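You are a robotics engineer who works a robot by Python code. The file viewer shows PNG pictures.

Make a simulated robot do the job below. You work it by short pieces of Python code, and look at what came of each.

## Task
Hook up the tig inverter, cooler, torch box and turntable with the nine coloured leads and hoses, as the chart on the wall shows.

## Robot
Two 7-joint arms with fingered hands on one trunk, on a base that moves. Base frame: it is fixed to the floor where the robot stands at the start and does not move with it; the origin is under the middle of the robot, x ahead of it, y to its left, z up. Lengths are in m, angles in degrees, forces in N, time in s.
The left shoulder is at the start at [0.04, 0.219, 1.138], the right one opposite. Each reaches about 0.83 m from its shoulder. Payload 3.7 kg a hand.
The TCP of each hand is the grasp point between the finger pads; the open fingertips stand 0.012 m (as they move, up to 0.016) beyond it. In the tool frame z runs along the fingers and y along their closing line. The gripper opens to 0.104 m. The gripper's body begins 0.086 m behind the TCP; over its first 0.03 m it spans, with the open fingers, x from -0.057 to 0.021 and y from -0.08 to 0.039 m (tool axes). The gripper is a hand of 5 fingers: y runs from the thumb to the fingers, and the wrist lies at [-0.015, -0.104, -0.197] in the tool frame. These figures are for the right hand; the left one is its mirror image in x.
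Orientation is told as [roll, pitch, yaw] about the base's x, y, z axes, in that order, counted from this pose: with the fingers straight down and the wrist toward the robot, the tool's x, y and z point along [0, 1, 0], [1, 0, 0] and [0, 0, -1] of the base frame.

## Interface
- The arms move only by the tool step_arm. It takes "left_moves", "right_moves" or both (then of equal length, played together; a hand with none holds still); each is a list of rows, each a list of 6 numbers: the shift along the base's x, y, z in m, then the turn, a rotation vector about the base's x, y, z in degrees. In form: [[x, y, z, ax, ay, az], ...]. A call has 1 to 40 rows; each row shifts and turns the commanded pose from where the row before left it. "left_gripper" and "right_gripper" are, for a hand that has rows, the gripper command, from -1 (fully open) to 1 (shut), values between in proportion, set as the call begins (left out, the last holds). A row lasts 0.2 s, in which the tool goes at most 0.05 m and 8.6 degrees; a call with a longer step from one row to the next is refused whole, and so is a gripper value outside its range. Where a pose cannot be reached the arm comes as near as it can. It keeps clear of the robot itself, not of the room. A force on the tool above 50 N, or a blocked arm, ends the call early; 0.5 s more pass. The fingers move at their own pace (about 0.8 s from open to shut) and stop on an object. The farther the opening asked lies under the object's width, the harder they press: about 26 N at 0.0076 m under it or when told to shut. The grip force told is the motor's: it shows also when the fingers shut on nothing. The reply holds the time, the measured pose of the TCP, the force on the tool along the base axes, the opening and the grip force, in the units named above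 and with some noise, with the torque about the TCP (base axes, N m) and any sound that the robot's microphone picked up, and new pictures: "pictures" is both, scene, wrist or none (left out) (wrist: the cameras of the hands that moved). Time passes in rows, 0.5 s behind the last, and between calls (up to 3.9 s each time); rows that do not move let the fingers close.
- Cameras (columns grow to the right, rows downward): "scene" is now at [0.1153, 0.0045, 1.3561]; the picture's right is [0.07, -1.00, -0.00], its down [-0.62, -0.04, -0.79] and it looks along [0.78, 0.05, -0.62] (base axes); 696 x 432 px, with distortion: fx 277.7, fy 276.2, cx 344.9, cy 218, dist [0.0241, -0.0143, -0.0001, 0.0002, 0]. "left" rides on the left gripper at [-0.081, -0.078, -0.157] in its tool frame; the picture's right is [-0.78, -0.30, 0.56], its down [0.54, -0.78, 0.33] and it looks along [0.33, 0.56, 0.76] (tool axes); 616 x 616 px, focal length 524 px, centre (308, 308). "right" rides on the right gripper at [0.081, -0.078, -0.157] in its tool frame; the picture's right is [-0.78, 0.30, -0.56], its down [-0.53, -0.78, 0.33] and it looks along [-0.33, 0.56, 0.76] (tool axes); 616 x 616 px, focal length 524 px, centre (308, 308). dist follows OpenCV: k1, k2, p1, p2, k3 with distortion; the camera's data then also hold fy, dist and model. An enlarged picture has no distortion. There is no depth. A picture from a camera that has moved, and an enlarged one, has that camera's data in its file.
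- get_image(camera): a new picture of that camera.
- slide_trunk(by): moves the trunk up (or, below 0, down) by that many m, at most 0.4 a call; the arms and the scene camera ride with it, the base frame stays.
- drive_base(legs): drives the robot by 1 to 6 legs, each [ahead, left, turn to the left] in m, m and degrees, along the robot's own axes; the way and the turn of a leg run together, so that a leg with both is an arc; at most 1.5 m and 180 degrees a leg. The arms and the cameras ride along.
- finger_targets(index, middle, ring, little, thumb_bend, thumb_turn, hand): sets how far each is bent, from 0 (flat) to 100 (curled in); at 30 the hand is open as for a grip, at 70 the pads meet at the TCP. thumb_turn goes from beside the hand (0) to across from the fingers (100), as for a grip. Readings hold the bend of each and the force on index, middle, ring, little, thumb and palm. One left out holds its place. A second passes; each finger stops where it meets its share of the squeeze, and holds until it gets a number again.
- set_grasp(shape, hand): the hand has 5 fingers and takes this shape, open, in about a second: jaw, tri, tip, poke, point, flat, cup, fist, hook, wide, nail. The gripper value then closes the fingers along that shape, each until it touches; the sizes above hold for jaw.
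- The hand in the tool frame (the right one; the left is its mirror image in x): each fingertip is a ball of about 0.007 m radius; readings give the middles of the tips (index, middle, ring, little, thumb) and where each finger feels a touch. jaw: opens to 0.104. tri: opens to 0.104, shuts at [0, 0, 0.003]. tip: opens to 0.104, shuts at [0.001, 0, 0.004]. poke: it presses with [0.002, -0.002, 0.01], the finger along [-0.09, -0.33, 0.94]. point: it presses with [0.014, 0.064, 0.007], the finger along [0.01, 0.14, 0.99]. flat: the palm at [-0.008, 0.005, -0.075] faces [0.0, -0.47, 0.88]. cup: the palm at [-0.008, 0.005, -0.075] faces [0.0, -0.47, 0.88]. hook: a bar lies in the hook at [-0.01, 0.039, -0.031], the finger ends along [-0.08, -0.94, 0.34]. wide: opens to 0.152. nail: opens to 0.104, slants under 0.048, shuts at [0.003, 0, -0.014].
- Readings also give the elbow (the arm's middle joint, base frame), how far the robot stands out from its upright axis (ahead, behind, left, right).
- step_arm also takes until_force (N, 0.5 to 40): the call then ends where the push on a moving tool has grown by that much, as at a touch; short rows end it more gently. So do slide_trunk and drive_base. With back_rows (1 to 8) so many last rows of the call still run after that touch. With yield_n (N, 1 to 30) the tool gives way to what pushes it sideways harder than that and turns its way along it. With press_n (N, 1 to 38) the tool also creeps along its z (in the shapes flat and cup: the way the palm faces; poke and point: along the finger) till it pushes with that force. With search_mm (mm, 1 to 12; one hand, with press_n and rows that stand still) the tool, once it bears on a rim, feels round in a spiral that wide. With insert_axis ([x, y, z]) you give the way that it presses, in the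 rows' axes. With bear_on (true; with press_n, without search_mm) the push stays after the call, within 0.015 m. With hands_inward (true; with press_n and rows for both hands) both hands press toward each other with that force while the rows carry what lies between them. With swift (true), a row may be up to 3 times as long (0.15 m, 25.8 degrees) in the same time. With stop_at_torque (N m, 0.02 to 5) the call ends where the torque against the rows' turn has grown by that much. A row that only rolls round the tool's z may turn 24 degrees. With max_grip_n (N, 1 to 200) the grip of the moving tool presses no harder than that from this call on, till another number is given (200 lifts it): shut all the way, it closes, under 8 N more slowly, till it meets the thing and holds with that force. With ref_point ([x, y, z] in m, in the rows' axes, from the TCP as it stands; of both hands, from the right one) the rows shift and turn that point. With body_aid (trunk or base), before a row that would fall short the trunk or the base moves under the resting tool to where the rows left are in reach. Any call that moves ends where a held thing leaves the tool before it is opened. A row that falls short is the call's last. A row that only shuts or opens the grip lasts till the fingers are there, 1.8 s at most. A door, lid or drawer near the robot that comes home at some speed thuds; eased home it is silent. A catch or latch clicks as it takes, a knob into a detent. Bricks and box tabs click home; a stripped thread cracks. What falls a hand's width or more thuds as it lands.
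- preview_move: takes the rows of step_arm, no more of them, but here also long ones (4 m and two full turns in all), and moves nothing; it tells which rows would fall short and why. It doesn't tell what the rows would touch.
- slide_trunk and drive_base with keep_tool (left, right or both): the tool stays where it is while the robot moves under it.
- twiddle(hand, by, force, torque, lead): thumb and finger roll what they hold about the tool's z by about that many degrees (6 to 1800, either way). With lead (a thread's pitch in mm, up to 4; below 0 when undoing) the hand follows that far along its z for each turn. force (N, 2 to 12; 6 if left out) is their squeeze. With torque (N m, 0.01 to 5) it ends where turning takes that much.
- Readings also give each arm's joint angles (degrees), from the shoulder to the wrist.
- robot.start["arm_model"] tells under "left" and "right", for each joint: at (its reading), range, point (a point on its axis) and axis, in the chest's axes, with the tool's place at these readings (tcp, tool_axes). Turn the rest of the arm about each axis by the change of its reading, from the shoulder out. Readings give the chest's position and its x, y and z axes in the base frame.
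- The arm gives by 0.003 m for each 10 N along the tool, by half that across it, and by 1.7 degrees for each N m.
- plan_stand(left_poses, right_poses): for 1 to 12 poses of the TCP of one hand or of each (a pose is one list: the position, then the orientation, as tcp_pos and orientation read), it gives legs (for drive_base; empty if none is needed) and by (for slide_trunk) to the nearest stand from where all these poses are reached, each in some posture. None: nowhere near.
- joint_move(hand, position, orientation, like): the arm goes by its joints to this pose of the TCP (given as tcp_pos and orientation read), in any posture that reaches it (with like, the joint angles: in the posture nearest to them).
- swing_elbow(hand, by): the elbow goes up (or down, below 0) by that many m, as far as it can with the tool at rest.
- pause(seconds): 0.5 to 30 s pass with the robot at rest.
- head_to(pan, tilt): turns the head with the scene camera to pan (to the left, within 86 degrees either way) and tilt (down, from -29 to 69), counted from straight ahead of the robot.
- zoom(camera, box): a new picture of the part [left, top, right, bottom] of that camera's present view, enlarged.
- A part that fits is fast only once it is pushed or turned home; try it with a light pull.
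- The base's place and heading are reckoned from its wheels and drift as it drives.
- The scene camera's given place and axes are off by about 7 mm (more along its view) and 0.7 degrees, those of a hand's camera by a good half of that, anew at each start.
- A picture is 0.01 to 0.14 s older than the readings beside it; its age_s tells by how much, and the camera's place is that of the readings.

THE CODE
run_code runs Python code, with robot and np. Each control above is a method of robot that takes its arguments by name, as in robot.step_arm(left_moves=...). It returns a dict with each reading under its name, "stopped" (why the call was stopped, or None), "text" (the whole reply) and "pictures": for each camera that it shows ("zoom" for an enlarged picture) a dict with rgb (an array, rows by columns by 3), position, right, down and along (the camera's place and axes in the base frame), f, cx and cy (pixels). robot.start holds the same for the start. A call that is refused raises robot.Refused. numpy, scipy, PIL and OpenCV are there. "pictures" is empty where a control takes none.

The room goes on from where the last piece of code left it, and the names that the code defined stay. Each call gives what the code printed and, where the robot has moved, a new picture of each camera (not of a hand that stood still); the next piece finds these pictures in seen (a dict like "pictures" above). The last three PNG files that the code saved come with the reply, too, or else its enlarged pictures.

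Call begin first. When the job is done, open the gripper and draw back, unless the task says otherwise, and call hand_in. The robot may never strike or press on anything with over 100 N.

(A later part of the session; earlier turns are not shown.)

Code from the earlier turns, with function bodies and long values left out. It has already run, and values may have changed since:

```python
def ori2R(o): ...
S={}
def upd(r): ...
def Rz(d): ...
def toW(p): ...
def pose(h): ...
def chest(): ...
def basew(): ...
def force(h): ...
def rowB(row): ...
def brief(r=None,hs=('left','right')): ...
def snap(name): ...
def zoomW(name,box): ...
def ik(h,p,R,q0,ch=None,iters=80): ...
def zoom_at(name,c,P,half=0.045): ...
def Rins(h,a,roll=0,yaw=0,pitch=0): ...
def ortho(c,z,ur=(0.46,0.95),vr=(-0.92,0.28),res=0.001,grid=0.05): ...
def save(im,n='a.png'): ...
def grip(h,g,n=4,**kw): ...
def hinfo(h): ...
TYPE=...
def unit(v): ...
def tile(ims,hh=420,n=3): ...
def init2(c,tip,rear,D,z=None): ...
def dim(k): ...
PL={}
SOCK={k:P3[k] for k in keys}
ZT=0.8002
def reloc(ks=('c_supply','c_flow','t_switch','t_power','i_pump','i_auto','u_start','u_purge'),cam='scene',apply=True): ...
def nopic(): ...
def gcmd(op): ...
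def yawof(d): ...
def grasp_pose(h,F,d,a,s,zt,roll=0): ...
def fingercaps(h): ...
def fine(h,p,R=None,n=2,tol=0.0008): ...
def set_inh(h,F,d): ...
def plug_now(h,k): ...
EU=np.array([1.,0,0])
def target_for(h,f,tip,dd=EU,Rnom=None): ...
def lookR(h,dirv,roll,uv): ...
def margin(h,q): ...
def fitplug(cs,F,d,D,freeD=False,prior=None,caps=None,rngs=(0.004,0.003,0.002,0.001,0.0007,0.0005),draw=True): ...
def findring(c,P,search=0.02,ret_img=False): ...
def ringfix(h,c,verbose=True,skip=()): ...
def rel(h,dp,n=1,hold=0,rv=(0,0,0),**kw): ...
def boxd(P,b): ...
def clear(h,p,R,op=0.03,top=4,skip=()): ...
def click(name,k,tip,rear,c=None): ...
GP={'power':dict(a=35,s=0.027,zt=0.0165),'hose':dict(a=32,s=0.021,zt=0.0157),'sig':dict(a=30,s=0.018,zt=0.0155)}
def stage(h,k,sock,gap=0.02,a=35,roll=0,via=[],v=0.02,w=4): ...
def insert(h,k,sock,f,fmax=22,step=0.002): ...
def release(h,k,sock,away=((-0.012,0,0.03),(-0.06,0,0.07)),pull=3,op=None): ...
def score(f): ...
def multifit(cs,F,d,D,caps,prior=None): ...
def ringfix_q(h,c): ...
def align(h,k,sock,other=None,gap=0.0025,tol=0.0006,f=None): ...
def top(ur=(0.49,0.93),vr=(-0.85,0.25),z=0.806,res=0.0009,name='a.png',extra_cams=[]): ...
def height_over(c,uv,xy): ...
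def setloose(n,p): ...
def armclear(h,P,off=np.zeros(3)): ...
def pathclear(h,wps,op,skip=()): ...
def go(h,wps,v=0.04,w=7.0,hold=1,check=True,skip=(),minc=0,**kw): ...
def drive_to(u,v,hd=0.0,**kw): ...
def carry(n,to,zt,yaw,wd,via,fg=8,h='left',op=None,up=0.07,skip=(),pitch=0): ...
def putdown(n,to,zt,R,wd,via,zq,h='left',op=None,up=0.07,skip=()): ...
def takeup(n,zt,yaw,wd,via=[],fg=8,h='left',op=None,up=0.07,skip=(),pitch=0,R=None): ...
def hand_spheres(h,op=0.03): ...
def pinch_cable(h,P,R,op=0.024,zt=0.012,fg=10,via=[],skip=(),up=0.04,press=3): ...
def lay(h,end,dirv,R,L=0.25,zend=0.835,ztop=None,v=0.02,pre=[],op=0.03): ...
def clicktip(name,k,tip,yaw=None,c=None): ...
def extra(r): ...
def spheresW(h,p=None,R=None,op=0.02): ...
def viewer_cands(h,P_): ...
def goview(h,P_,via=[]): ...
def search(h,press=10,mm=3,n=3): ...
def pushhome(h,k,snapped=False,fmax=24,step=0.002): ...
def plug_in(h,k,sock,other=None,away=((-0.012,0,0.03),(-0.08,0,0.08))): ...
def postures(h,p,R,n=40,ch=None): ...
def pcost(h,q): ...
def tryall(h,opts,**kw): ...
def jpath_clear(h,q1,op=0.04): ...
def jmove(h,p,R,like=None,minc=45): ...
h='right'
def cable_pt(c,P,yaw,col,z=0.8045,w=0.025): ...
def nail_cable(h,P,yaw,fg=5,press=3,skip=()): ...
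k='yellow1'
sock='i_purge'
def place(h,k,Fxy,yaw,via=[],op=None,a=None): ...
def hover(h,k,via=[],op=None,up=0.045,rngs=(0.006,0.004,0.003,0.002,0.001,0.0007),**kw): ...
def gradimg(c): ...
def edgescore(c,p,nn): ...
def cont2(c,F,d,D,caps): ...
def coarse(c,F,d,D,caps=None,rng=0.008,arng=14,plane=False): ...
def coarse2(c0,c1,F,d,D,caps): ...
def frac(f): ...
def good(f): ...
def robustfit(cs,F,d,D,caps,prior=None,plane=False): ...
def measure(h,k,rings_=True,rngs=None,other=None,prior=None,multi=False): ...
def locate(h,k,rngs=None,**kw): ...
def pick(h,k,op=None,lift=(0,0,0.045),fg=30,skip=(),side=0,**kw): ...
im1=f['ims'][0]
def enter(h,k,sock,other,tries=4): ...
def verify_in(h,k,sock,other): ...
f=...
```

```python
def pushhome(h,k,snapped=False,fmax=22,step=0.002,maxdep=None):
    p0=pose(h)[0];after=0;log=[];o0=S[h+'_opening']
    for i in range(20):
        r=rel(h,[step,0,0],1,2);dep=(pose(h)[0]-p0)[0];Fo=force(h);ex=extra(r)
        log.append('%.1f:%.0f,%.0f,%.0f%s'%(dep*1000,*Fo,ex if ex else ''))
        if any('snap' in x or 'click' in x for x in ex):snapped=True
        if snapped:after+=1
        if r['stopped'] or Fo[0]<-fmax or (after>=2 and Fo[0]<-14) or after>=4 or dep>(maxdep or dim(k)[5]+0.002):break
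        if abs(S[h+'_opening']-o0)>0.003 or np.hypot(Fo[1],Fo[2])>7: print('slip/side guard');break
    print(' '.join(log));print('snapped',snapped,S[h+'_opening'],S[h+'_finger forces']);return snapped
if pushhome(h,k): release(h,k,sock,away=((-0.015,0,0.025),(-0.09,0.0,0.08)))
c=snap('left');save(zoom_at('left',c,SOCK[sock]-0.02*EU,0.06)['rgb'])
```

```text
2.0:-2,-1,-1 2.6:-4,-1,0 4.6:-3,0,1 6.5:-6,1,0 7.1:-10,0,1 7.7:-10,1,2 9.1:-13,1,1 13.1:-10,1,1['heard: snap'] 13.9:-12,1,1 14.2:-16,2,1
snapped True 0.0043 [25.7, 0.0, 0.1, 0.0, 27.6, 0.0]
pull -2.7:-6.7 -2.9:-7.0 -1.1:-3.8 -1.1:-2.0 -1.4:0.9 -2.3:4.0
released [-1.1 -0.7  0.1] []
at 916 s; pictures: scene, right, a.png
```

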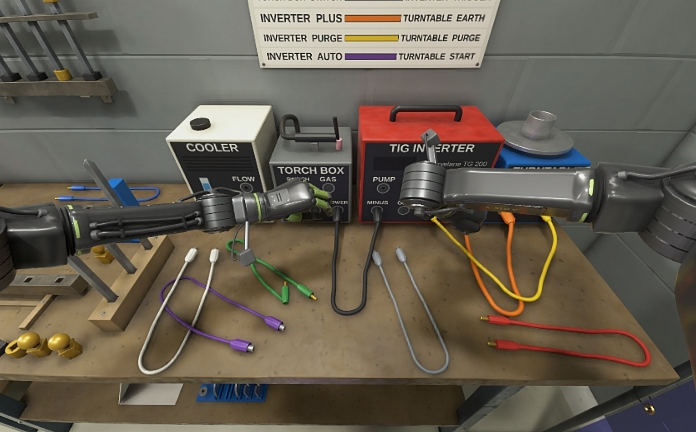

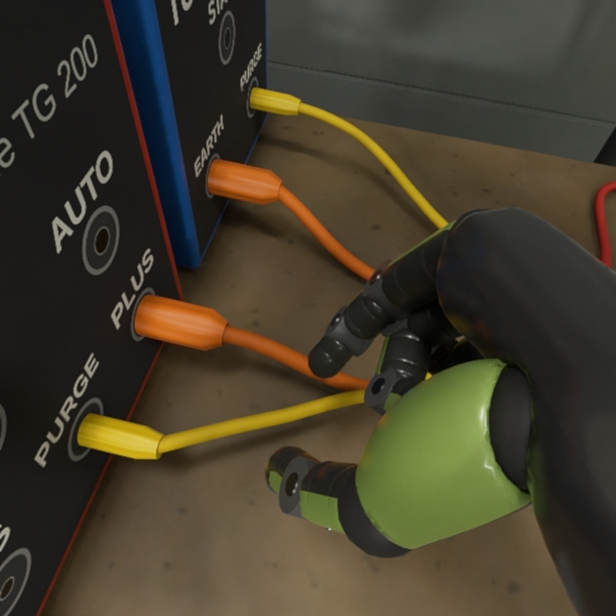

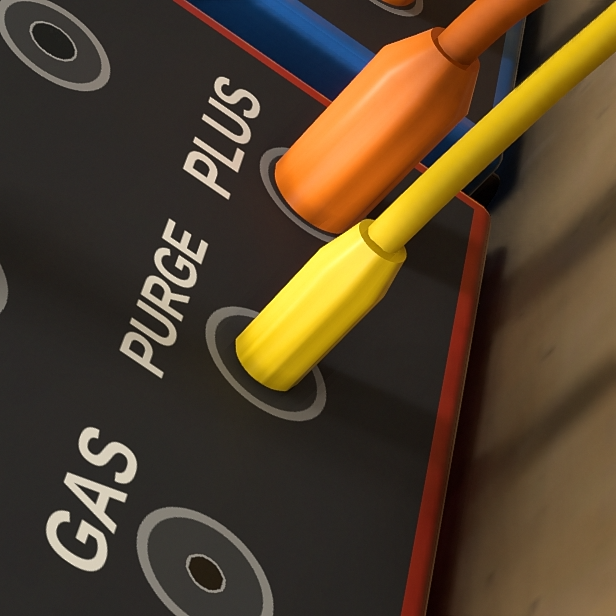

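```python
go('right',[([0.70,-0.60,1.03],Rins('right',25,0,20))])
h='left';p,R=pose(h)
tryall(h,[[(p+[-0.06,0,0.08],R),([0.70,-0.10,1.02],ori2R([0,-10,-30])),([0.68,-0.05,0.93],ori2R([0,0,-35]))],[([0.70,-0.12,1.05],ori2R([0,-10,0])),([0.68,-0.05,0.93],ori2R([0,0,-35]))]],left_gripper=gcmd(0.028));brief(None,h);print(S['left_shape'])
upd(robot.pause(seconds=0.5));c=snap(h);save(ortho([c],0.8085,(0.58,0.88),(-0.24,0.10),0.0005,0.05))
```

```text
left p [ 0.6784 -0.0483  0.9339] ori [ -0.2  -0.1 -35.3] F [-0.5  0.9  1.5] open 0.0255 ff [0.1, 0.0, 0.0, 0.0, 0.0, 0.0] q [116.4, 58.8, -122.9, 120.1, 77.7, -41.4, 32.1]
tri
at 923 s; pictures: scene, right, left, a.png
```

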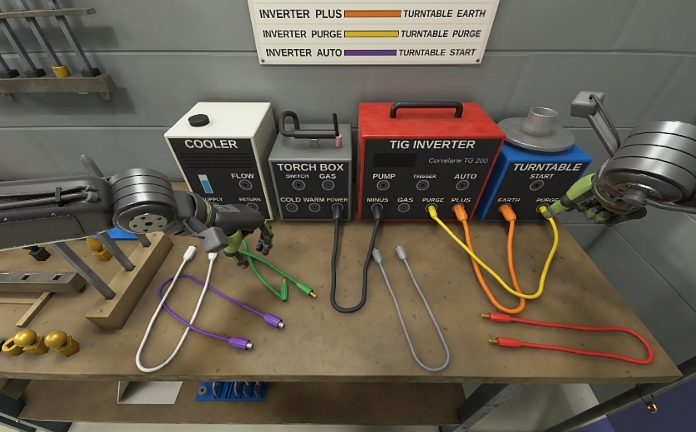

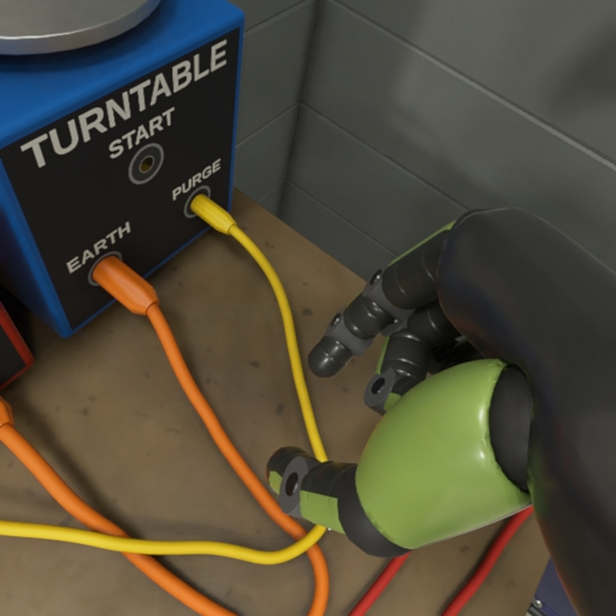

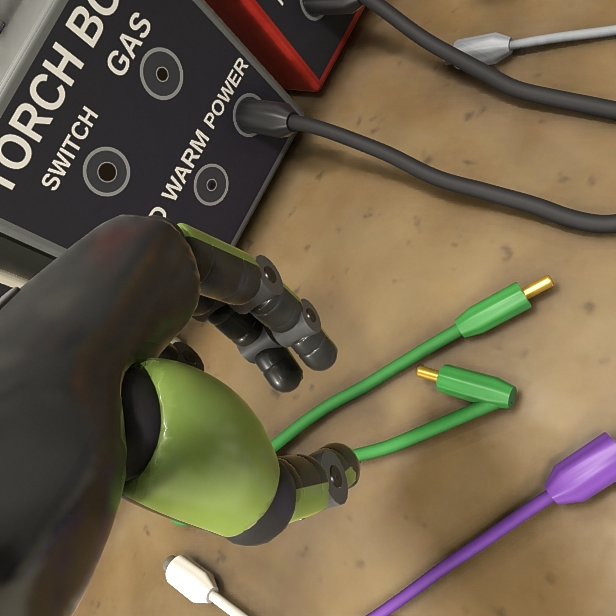

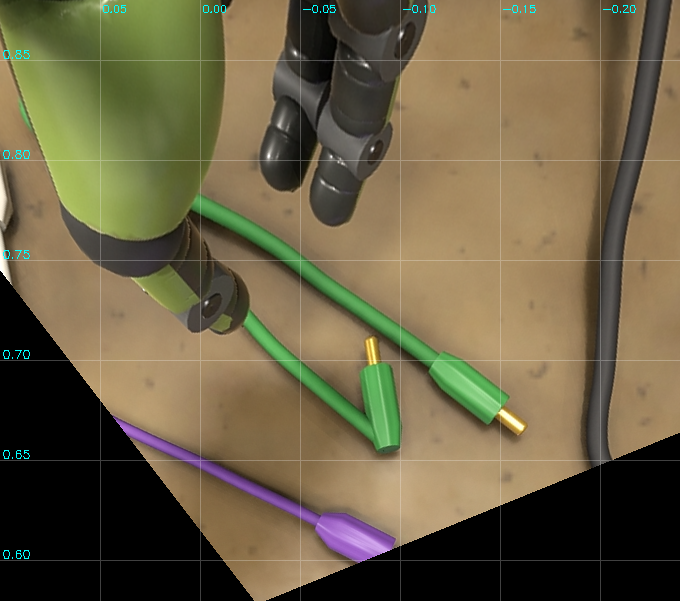

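```python
click('left','green1',(552,281),(458,328));click('left','green2',(418,372),(512,396))
upd(robot.set_grasp(shape='tip',hand=h));k='green1'
f=hover(h,k,a=0);assert good(f)
f=pick(h,k,a=0,s=0.016,zt=0.0125,lift=(0,0,0.05))
place(h,k,(0.565,-0.25),-60,via=[([0.60,-0.17,0.88],ori2R([0,0,0]))])
go(h,[([0.66,-0.10,0.92],Rins(h,25,0,-10))]);upd(robot.pause(seconds=0.5));brief(None,h);nopic()
```

```text
green1 [ 0.6745 -0.1483  0.8085] -129.9543204589373
green2 [ 0.6945 -0.0872  0.8085] 10.848480106917428
clear []
locate green1 [ 0.6745 -0.1487  0.8089] yaw -128.4 pitch 1.7 moved [ 0.  -0.5  0.4] [(210, 210, -0.03)] 
at [-0.3  0.9  0.9] [0.1 0.2 0.7] [0.8, 0.1, 0.0, 0.1, 0.1, 0.0]
shut 0.0064 [27.3, 0.0, 0.1, 0.0, 25.8, 0.0] [0.2 0.3 0.9] []
lifted 0.006 [25.0, 0.0, 0.0, 0.1, 25.1, 0.1]
  tip [ 0.6621 -0.1612  0.8593] yaw -131.9 pitch 1.9 | toolF [-17.   -2.2   2.7] a -2.1 dy -0.06 [(108, 110, -0.23)] 
Traceback (most recent call last):
  File "code105", line 7, in <module>
    go(h,[([0.66,-0.10,0.92],Rins(h,25,0,-10))]);upd(robot.pause(seconds=0.5));brief(None,h);nopic()
    ~~^^^^^^^^^^^^^^^^^^^^^^^^^^^^^^^^^^^^^^^^^^
  File "code62", line 36, in go
    if not t.startswith('every row'): raise RuntimeError(t.split('\n')[0])
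                                      ^^^^^^^^^^^^^^^^^^^^^^^^^^^^^^^^^^^^
RuntimeError: left hand would fall short: row 6, 7, 8 (row 6: joint 6, 7 at its end (1 is at the shoulder); short by 0.01 m and 4.0 degrees; another posture of the arm reaches the last pose; with body_aid the robot looks for a place from which the rows are in reach)
at 943 s; pictures: scene, left, 1378_zoom.png, 1389_zoom.png
```

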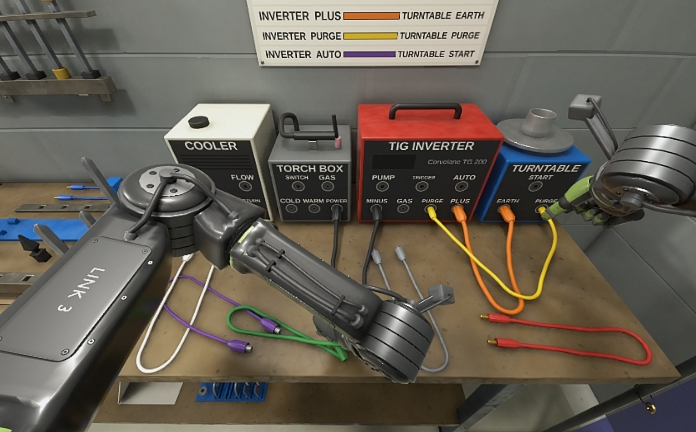

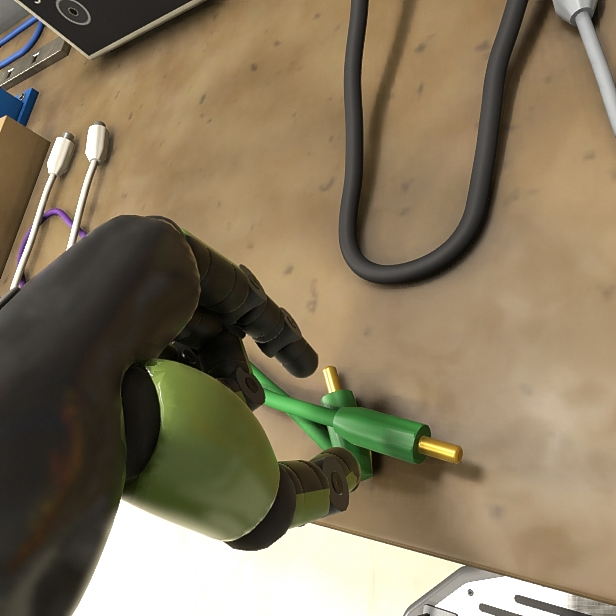

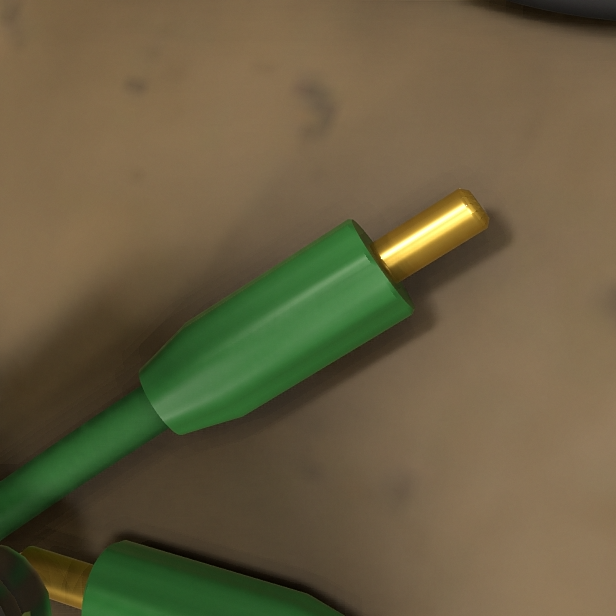

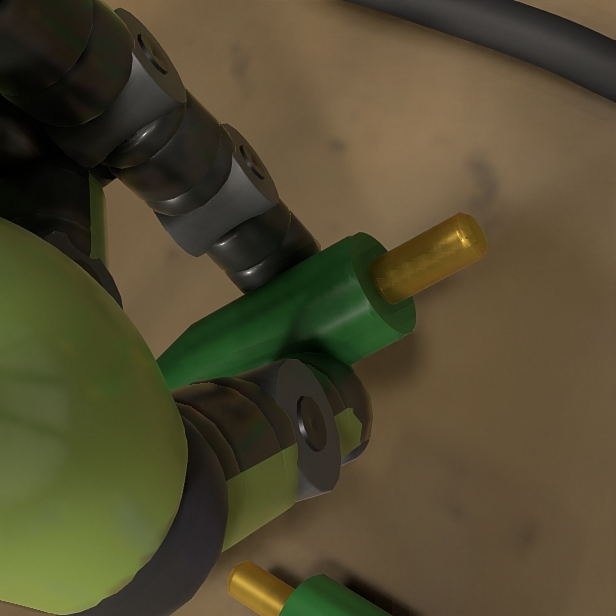

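```python
upd(robot.pause(seconds=0.5));c=snap(h);D=dim(k)
F,d=init2(c,(461,454),(336,418),D,z=0.824);z=zoom_at(h,c,F-0.012*d,0.04)
f=robustfit([z],F,d,D,fingercaps(h));print(f['F'],f['d'],f['st']);PL[k]=(f['F'],f['d']);M=f['F']-0.016*f['d'];print(M,pose(h)[0]);save(f['ims'][0])
```

```text
[ 0.5514 -0.2616  0.8263] [-0.1352 -0.9896  0.0487] [(165, 175, -0.34)]
[ 0.5536 -0.2457  0.8255] [ 0.5563 -0.2341  0.865 ]
at 944 s; pictures: scene, a.png
```

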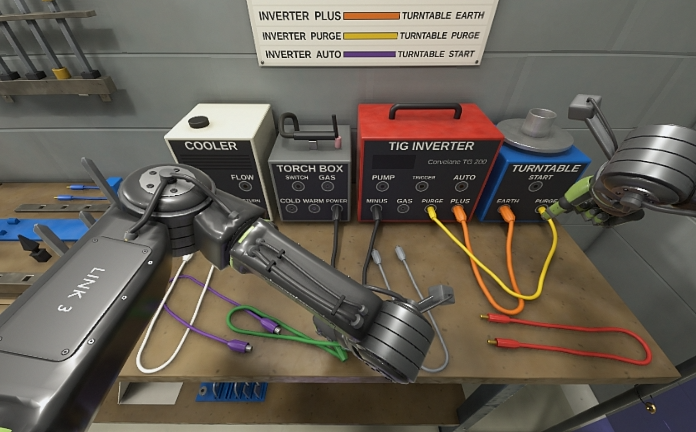

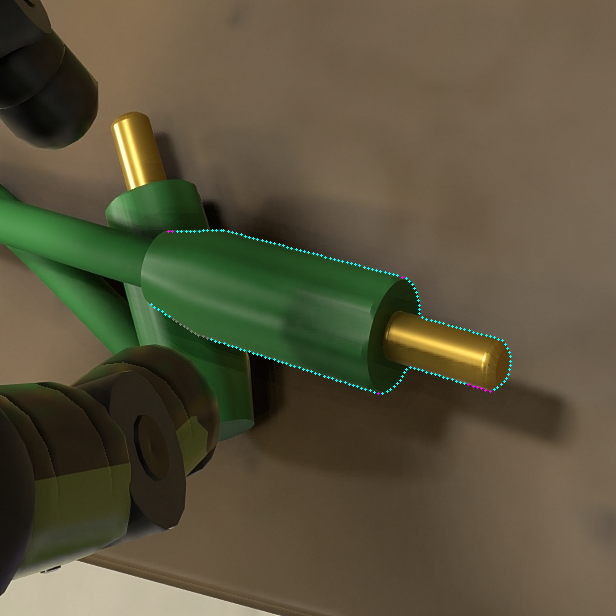

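```python
def pick_air(h,k,a=0,s=0.015,dz=0.002,op=None,lift=(0,0,0.04),fg=30,skip=()):
    F,d=PL[k];op=op or 2*dim(k)[0]+0.012;R=Rins(h,a,0,yawof(d),-np.degrees(np.arcsin(d[2])));M=F-d*s;p=M-R@np.array([0,0,0.0035])-[0,0,dz]
    go(h,[(p+[0,0,0.035],R),(p+[0,0,0.016],R)],v=0.012,skip=skip,**{h+'_gripper':gcmd(op)});fine(h,p+[0,0,0.016],R)
    r=rel(h,p-pose(h)[0],6,2,until_force=3);print('at',((pose(h)[0]-p)*1000).round(1),force(h).round(1),S[h+'_finger forces'])
    r=grip(h,1,6,max_grip_n=fg);print('shut',S[h+'_opening'],S[h+'_finger forces'],force(h).round(1),extra(r));set_inh(h,F,d)
    go(h,[(pose(h)[0]+lift,None)],v=0.008,hold=2,skip=skip);return measure(h,k,rings_=False)
drive_to(0.20,-0.31,0.0,keep_tool='both');reloc(ks=('c_supply','c_flow','t_switch','i_pump','i_auto','u_start'));print(toW(S['right_elbow']))
c=snap(h);F,d=PL[k];f=robustfit([zoom_at(h,c,F-0.012*d,0.04)],F,d,D,fingercaps(h));print(f['F'],f['st']);PL[k]=(f['F'],f['d'])
f=pick_air(h,k,s=0.013,dz=0.0)
place(h,k,(0.735,-0.445),-15,via=[([0.63,-0.34,0.90],ori2R([0,0,25]))])
go(h,[([0.70,-0.30,0.97],ori2R([0,-10,20])),([0.70,-0.05,1.0],ori2R([0,-10,0]))])
im=top(vr=(-0.6,0.25),res=0.0008)
```

```text
reloc 5 shift mm [-0.2 -2. ] deg 0.03 res mm [0.15 0.09 0.07 0.09 0.08] base [ 0.199 -0.312  0.076]
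[ 0.4172 -0.7858  1.2101]
[ 0.5518 -0.2604  0.8198] [(160, 176, -0.14)]
at [ 0.9  2.1 -0.1] [-0.6 -0.3  0.3] [0.0, 0.0, 0.0, 0.0, 0.0, 0.1]
shut 0.0105 [24.8, 0.0, 0.1, 0.0, 22.4, 0.1] [-0.2 -0.3 -0.2] []
  tip [ 0.5505 -0.2758  0.8664] yaw -100.0 pitch 3.4 | toolF [-12.9   0.5  -0.9] a -3.4 dy -0.04 [(92, 96, 0.08)] 
Traceback (most recent call last):
  File "code107", line 11, in <module>
    place(h,k,(0.735,-0.445),-15,via=[([0.63,-0.34,0.90],ori2R([0,0,25]))])
    ~~~~~^^^^^^^^^^^^^^^^^^^^^^^^^^^^^^^^^^^^^^^^^^^^^^^^^^^^^^^^^^^^^^^^^^
  File "code96", line 5, in place
    go(h,via+[(p+[0,0,0.04],R),(p+[0,0,0.012],R)],v=0.02,w=6)
    ~~^^^^^^^^^^^^^^^^^^^^^^^^^^^^^^^^^^^^^^^^^^^^^^^^^^^^^^^
  File "code62", line 36, in go
    if not t.startswith('every row'): raise RuntimeError(t.split('\n')[0])
                                      ^^^^^^^^^^^^^^^^^^^^^^^^^^^^^^^^^^^^
RuntimeError: left hand would fall short: row 14, 15, 16, 18 (row 14: joint 2 at its end (1 is at the shoulder); short by 0.004 m and 1.0 degrees; no clear posture reaches the last pose from here; it does with the base 0.071 m ahead and -0.071 to the left; it does with the tool turned by [-19.0, -23.0, 0.0] degrees about the base axes; with body_aid the robot looks for a place from which the rows are in reach)
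at 956 s; pictures: scene, left, 1410_zoom.png, 1412_zoom.png, 1423_zoom.png
```

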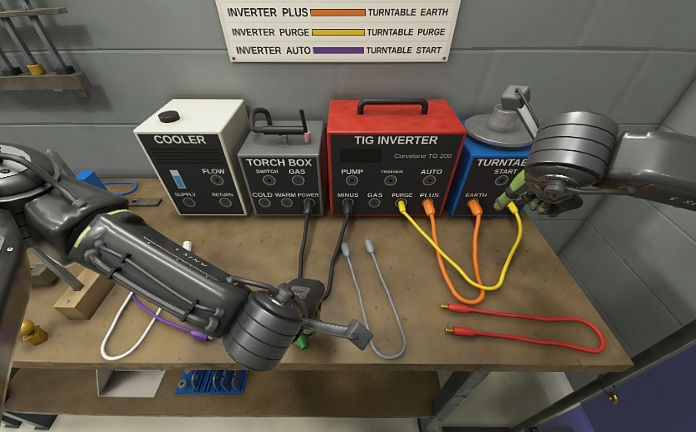

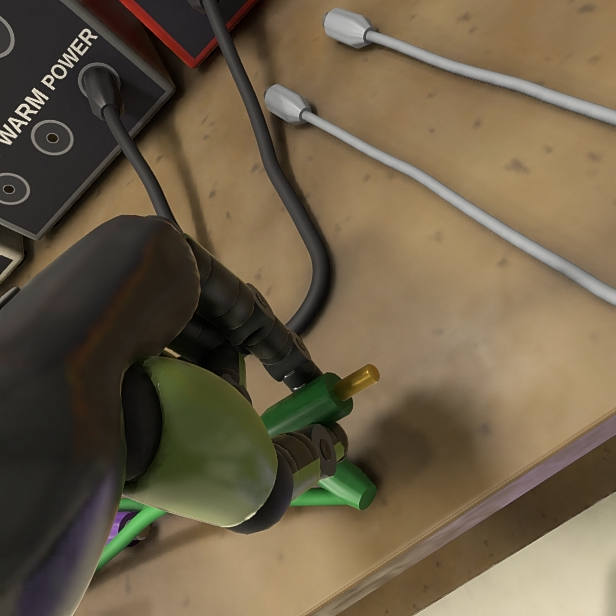

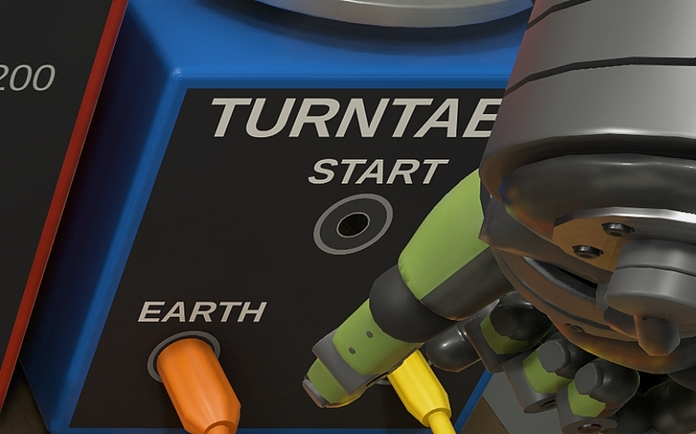

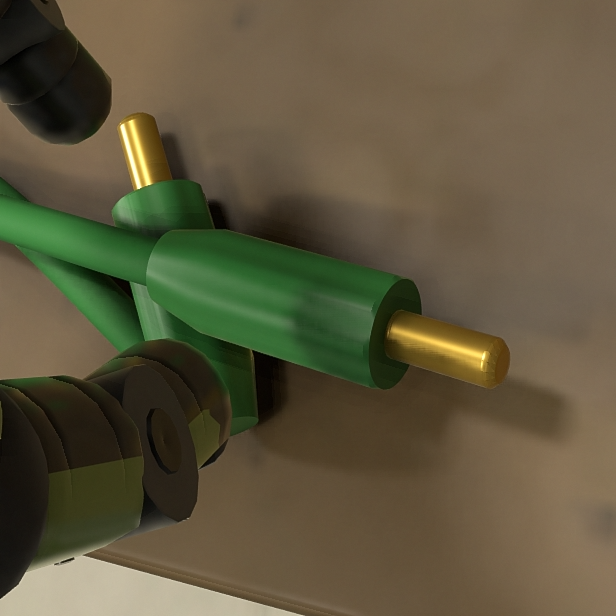

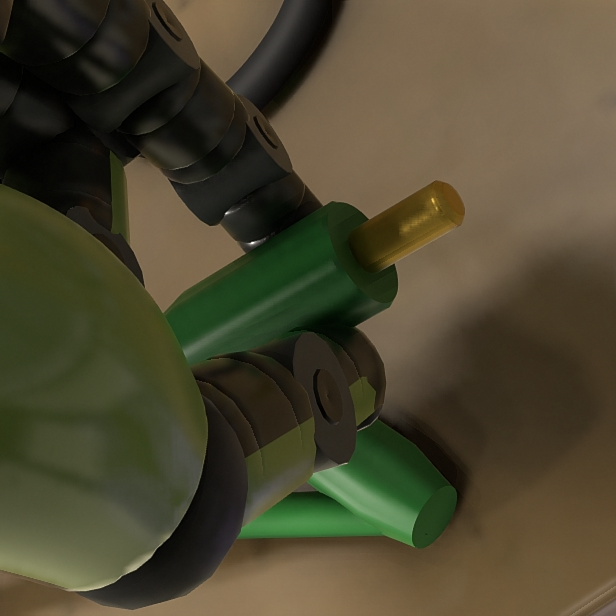

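```python
print(pose('left'),pose('right'),basew())
top((0.45,0.95),(-0.85,0.3),0.001)
```

```text
(array([ 0.5544, -0.247 ,  0.8645]), array([[ 0.1309,  0.9914,  0.0087],
       [ 0.9914, -0.1309, -0.0011],
       [ 0.    ,  0.0087, -1.    ]])) (array([ 0.7012, -0.6004,  1.0324]), array([[ 0.8511,  0.3433,  0.3973],
       [ 0.3095, -0.9392,  0.1486],
       [ 0.4242, -0.0035, -0.9056]])) (np.float64(0.19879393607125828), np.float64(-0.31197055595548984), np.float64(0.076368937400904))
at 956 s; pictures: a.png
```

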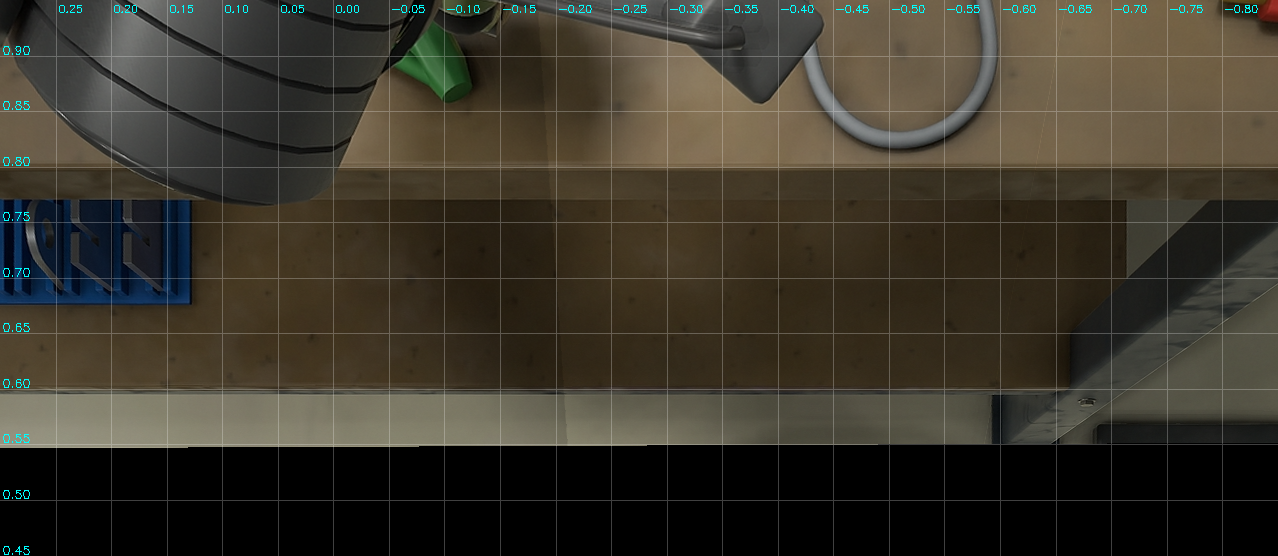

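```python
top()
save(snap('scene')['rgb'],'b.png')
```

```text
at 956 s; pictures: a.png, b.png
```

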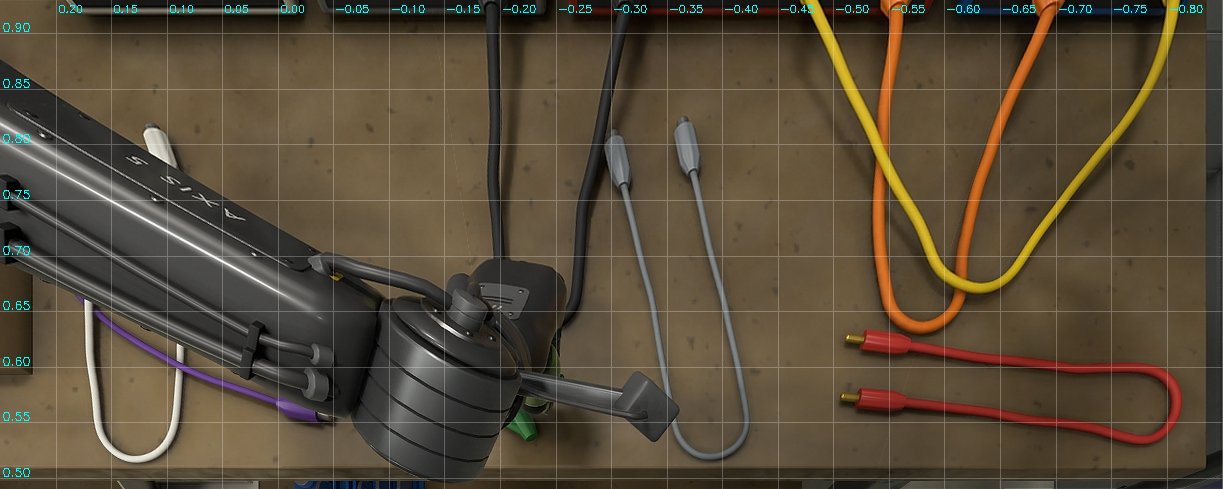

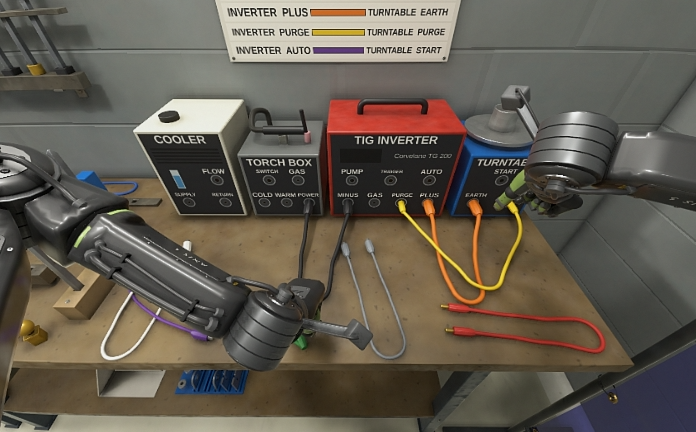

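```python
print(S['left_elbow'] if 'left_elbow' in S else [k_ for k_ in S.keys()])
hinfo('left');hinfo('right')
```

```text
[0.4905, 0.1958, 1.1781]
tip open 0.0102 bend [67.0, 100.0, 100.0, 100.0, 64.0, 100.0] tips [[-0.002, 0.0096, 0.0039], [0.009, -0.0021, -0.0592], [0.0246, -0.0047, -0.0652], [0.0366, -0.0058, -0.0715], [0.0, -0.012, 0.0021]] ff [24.8, 0.0, 0.0, 0.0, 22.2, 0.0]
tip open 0.0314 bend [58.0, 93.0, 95.0, 96.0, 59.0, 100.0] tips [[-0.0009, 0.0221, 0.0044], [-0.0084, -0.0038, -0.0472], [-0.0247, -0.0067, -0.0561], [-0.0354, -0.0083, -0.0618], [0.0002, -0.0217, 0.0036]] ff [0.1, 0.0, 0.1, 0.0, 0.0, 0.0]
at 956 s; pictures: none, as the robot has not moved
```

```python
def chest_at(u,v,dz=0):
    c,C=chest();bu,bv,bh=basew();return c+np.array([u-bu,v-bv,dz]),C
def placepose(h,k,Fxy,yaw,f=None):
    f=f or plug_now(h,k);d=Rz(yaw)@EU;D=dim(k);tip=np.array([Fxy[0],Fxy[1],ZT+D[0]])+d*D[5]
    p0,R0_=pose(h);Q=Rz(yaw-yawof(f['d']));R=Q@R0_;p=tip+Q@(p0-f['tip']);p[2]=ZT+0.0125;return p,R
f=plug_now(h,k);print(f,yawof(f['d']))
print('right elbow',toW(S['right_elbow']))
for bv in(-0.312,-0.38,-0.44):
    for yaw in(-60,-40,-20,0):
        p,R=placepose(h,k,(0.72,-0.44),yaw,f)
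        q,e=ik(h,p,R,S['left_joint angles'],chest_at(0.199,bv))
        print(bv,yaw,round(e,4),q.round(0),round(margin(h,q)))
```

```text
{'F': array([ 0.5533, -0.2599,  0.8654]), 'd': array([-0.1736, -0.9831,  0.0588]), 'tip': array([ 0.5505, -0.2758,  0.8664])} -100.0153066287818
right elbow [ 0.4164 -0.7852  1.2028]
-0.312 -60 0.0 [  84.  -18. -110.   59.   59.  -87.  117.] 5
-0.312 -40 0.0169 [  69.  -22.  -84.   47.   33. -106.  119.] 1
-0.312 -20 0.0438 [  69.  -22.  -80.   45.   38. -112.  135.] 1
-0.312 0 0.073 [  78.  -22.  -98.   39.   72. -109.  158.] 1
-0.38 -60 0.0 [  87.   -5. -111.   76.   58.  -88.  121.] 18
-0.38 -40 0.0 [  84.  -12. -108.   64.   63.  -97.  131.] 11
-0.38 -20 0.0 [  81.  -19. -105.   46.   68. -104.  139.] 4
-0.38 0 0.0177 [  77.  -22.  -97.   35.   66. -111.  150.] 1
-0.44 -60 0.0 [  89.    5. -112.   87.   56.  -86.  123.] 28
-0.44 -40 0.0 [  86.   -1. -109.   77.   62.  -97.  134.] 18
-0.44 -20 0.0 [  83.   -7. -106.   64.   68. -104.  144.] 11
-0.44 0 0.0 [  80.  -13. -102.   47.   73. -110.  153.] 5
at 956 s; pictures: none, as the robot has not moved
```

```python
r=upd(robot.swing_elbow(hand='right',by=-0.08));print(toW(S['right_elbow']))
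rel('right',[-0.05,-0.06,0.03],3,1);print(toW(S['right_elbow']))
rel('left',[0,0,0.03],2,1)
drive_to(0.199,-0.38);print(basew(),toW(S['right_elbow']))
f=plug_now(h,k);p,R=placepose(h,k,(0.72,-0.44),-30,f)
place(h,k,(0.72,-0.44),-30,via=[(np.array([0.64,-0.42,0.90]),Rz(-30)@R)])
top()
```

```text
[ 0.4332 -0.7825  1.1299]
[ 0.3614 -0.8199  1.1465]
STOPPED stopped in leg 1: the robot was blocked (the scanner: something stands in an arm's way); the commanded pose is now the measured one
(np.float64(0.20601733085315305), np.float64(-0.35846133534049146), np.float64(0.076368937400904)) [ 0.3615 -0.8665  1.1497]
at 972 s; pictures: scene, right, left, a.png
```

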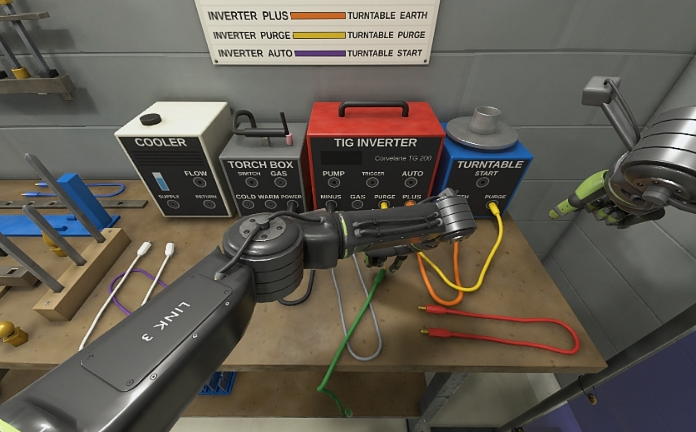

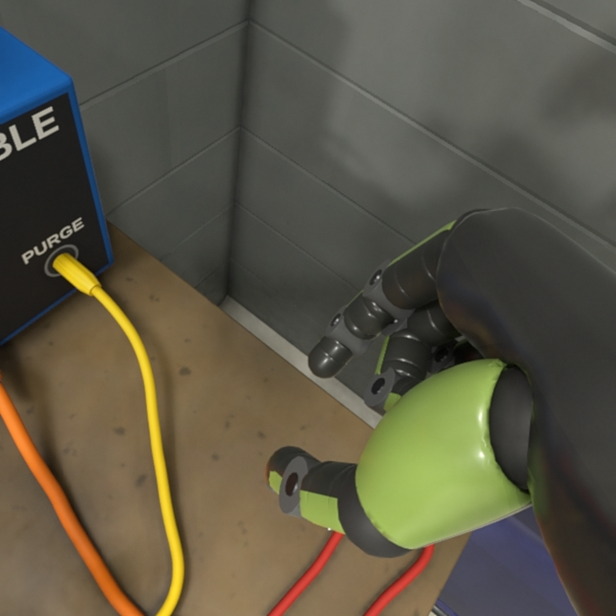

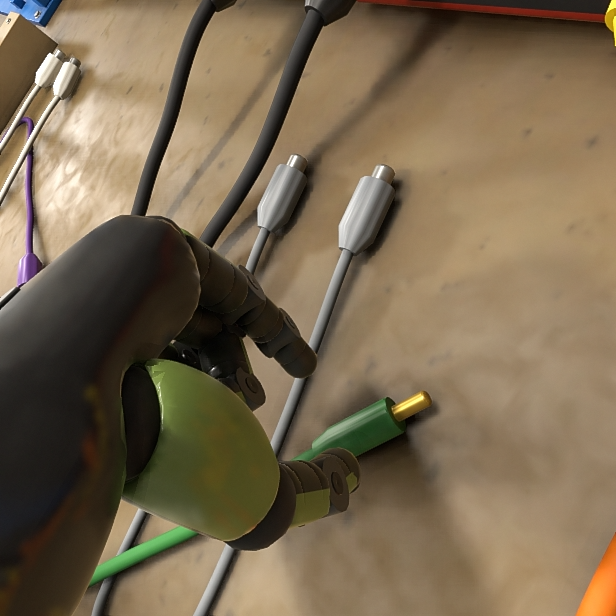

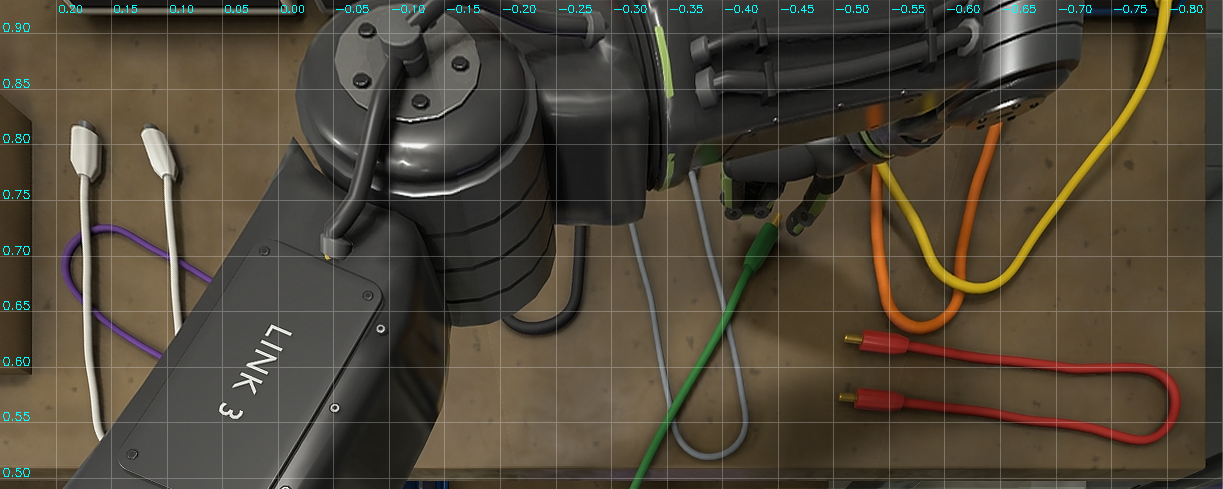

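```python
f=locate('left','green1');F0=f['F'].copy()
upd(robot.pause(seconds=1.0))
f=locate('left','green1');print((f['F']-F0)*1000)
c=snap('scene');z=zoomW('scene',[260,230,460,432]);save(z['rgb'])
```

```text
locate green1 [ 0.7196 -0.4431  0.8094] yaw -29.3 pitch -0.3 moved [-0.4 -3.1  0.9] [(165, 167, -0.14)] 
locate green1 [ 0.7196 -0.443   0.8093] yaw -29.4 pitch -0.2 moved [ 0.  0. -0.] [(158, 167, -0.13)] 
[ 0.0008  0.0271 -0.0458]
at 977 s; pictures: scene, a.png
```

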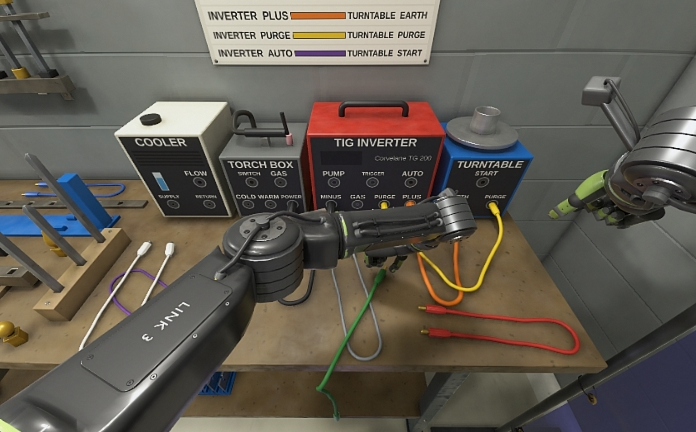

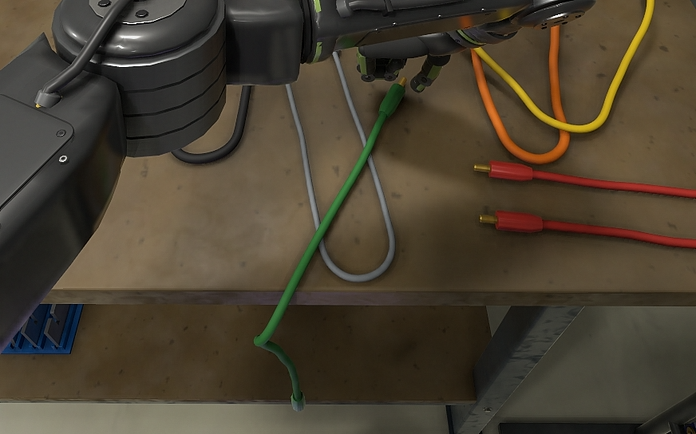

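```python
p,R=pose('left')
go('left',[(p+[-0.01,0.02,0.08],R),(np.array([0.64,-0.15,1.0]),Rins('left',15,0,-55))])
drive_to(0.19,-0.32)
h='right';k='green1'
F,d=PL[k];p,R=grasp_pose(h,F,d,**GP['hose'] if 'hose' in GP else GP[TYPE['green']])
q,e=ik(h,p,R,S[h+'_joint angles']);print(q.round(0),e,margin(h,q),S[h+'_joint angles'])
f=hover(h,k,via=[(np.array([0.66,-0.50,0.98]),Rins('right',30,0,-5))]);save(np.hstack(f['ims']))
```

```text
[  81.    3. -110.   71. -112.  111.   20.] 0.0 4.437046883397983 [90.7, 71.6, -69.2, 128.0, -122.0, 108.0, -57.3]
clear []
locate green1 [ 0.7222 -0.4402  0.8088] yaw -30.0 pitch -1.0 moved [ 2.6  2.8 -0.5] [(206, 206, -0.28)]
at 985 s; pictures: scene, right, left, a.png
```

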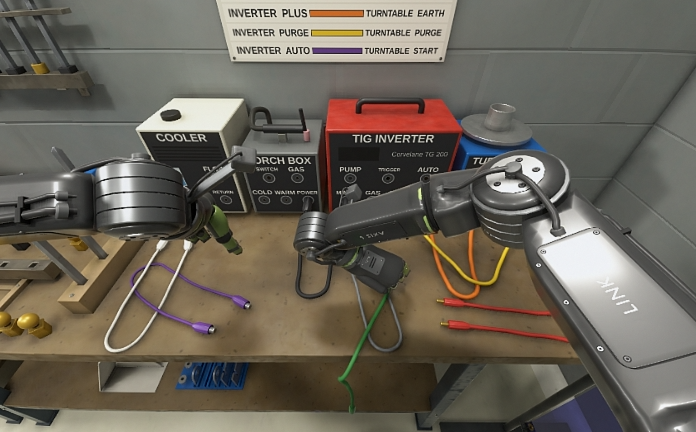

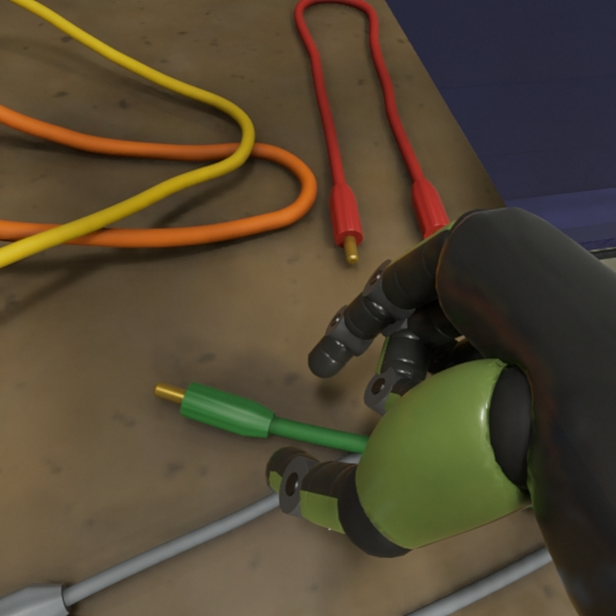

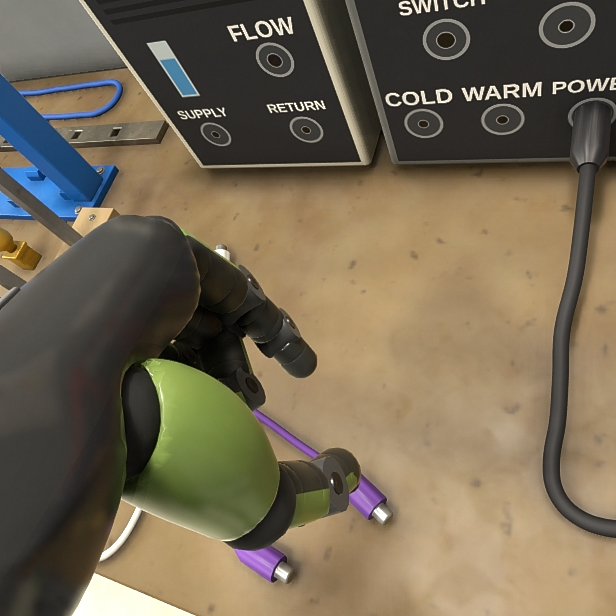

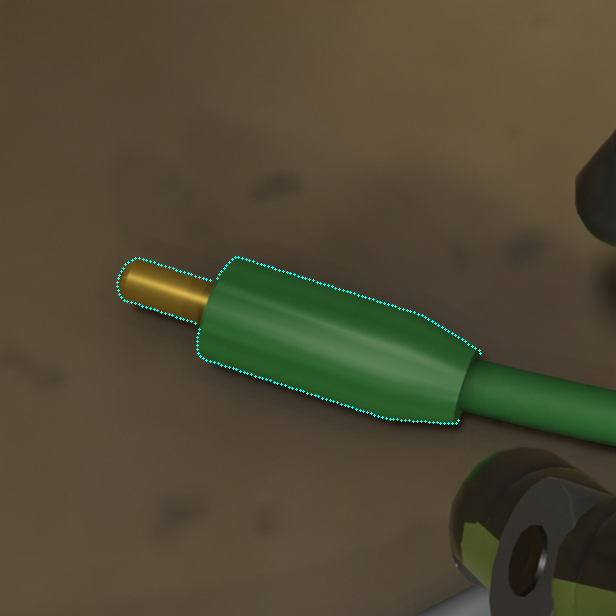

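```python
f=pick(h,k)
assert good(f)
stage(h,k,'i_gas',gap=0.025,a=32,via=[(pose(h)[0]+[0.03,0.01,0.03],None)])
goview('left',SOCK['i_gas']-0.03*EU)
f=measure(h,k,other='left');save(np.hstack(f['ims']))
```

```text
at [-2.2 -0.4  0.7] [-0.   0.9  1.8] [0.0, 0.0, 0.0, 0.0, 0.6, 0.0]
shut 0.0132 [10.2, 0.0, 0.1, 0.0, 10.2, 0.0] [-0.2  0.5  0.1] []
lifted 0.0132 [10.1, 0.0, 0.0, 0.0, 10.1, 0.1]
  tip [ 0.7369 -0.4483  0.8546] yaw -27.7 pitch 0.5 | toolF [15.5  0.3 12.4] a 31.6 dy -0.04 [(122, 122, -0.24)] 
clear at seat [(-2, 'cam', 'inv'), (7, 'thumb', 'inv'), (8, 'idx', 'inv'), (16, 'idx1', 'inv')]
[] [81.9, -5.4, -101.8, 44.8, -132.5, 93.1, -22.1] 0.0122
viewer [ 0.8449 -0.1563  0.9209] [ 25. -39. -84.] [81.6, 39.9, -103.4, 57.3, 9.2, 45.1, 53.1]
  tip [ 0.8849 -0.3862  0.8645] yaw -1.3 pitch 7.9 | toolF [15.9  1.4 13.2] a 24.1 dy -0.01 [(127, 128, -0.22), (126, 129, 0.0)]
at 1005 s; pictures: scene, right, left, a.png
```

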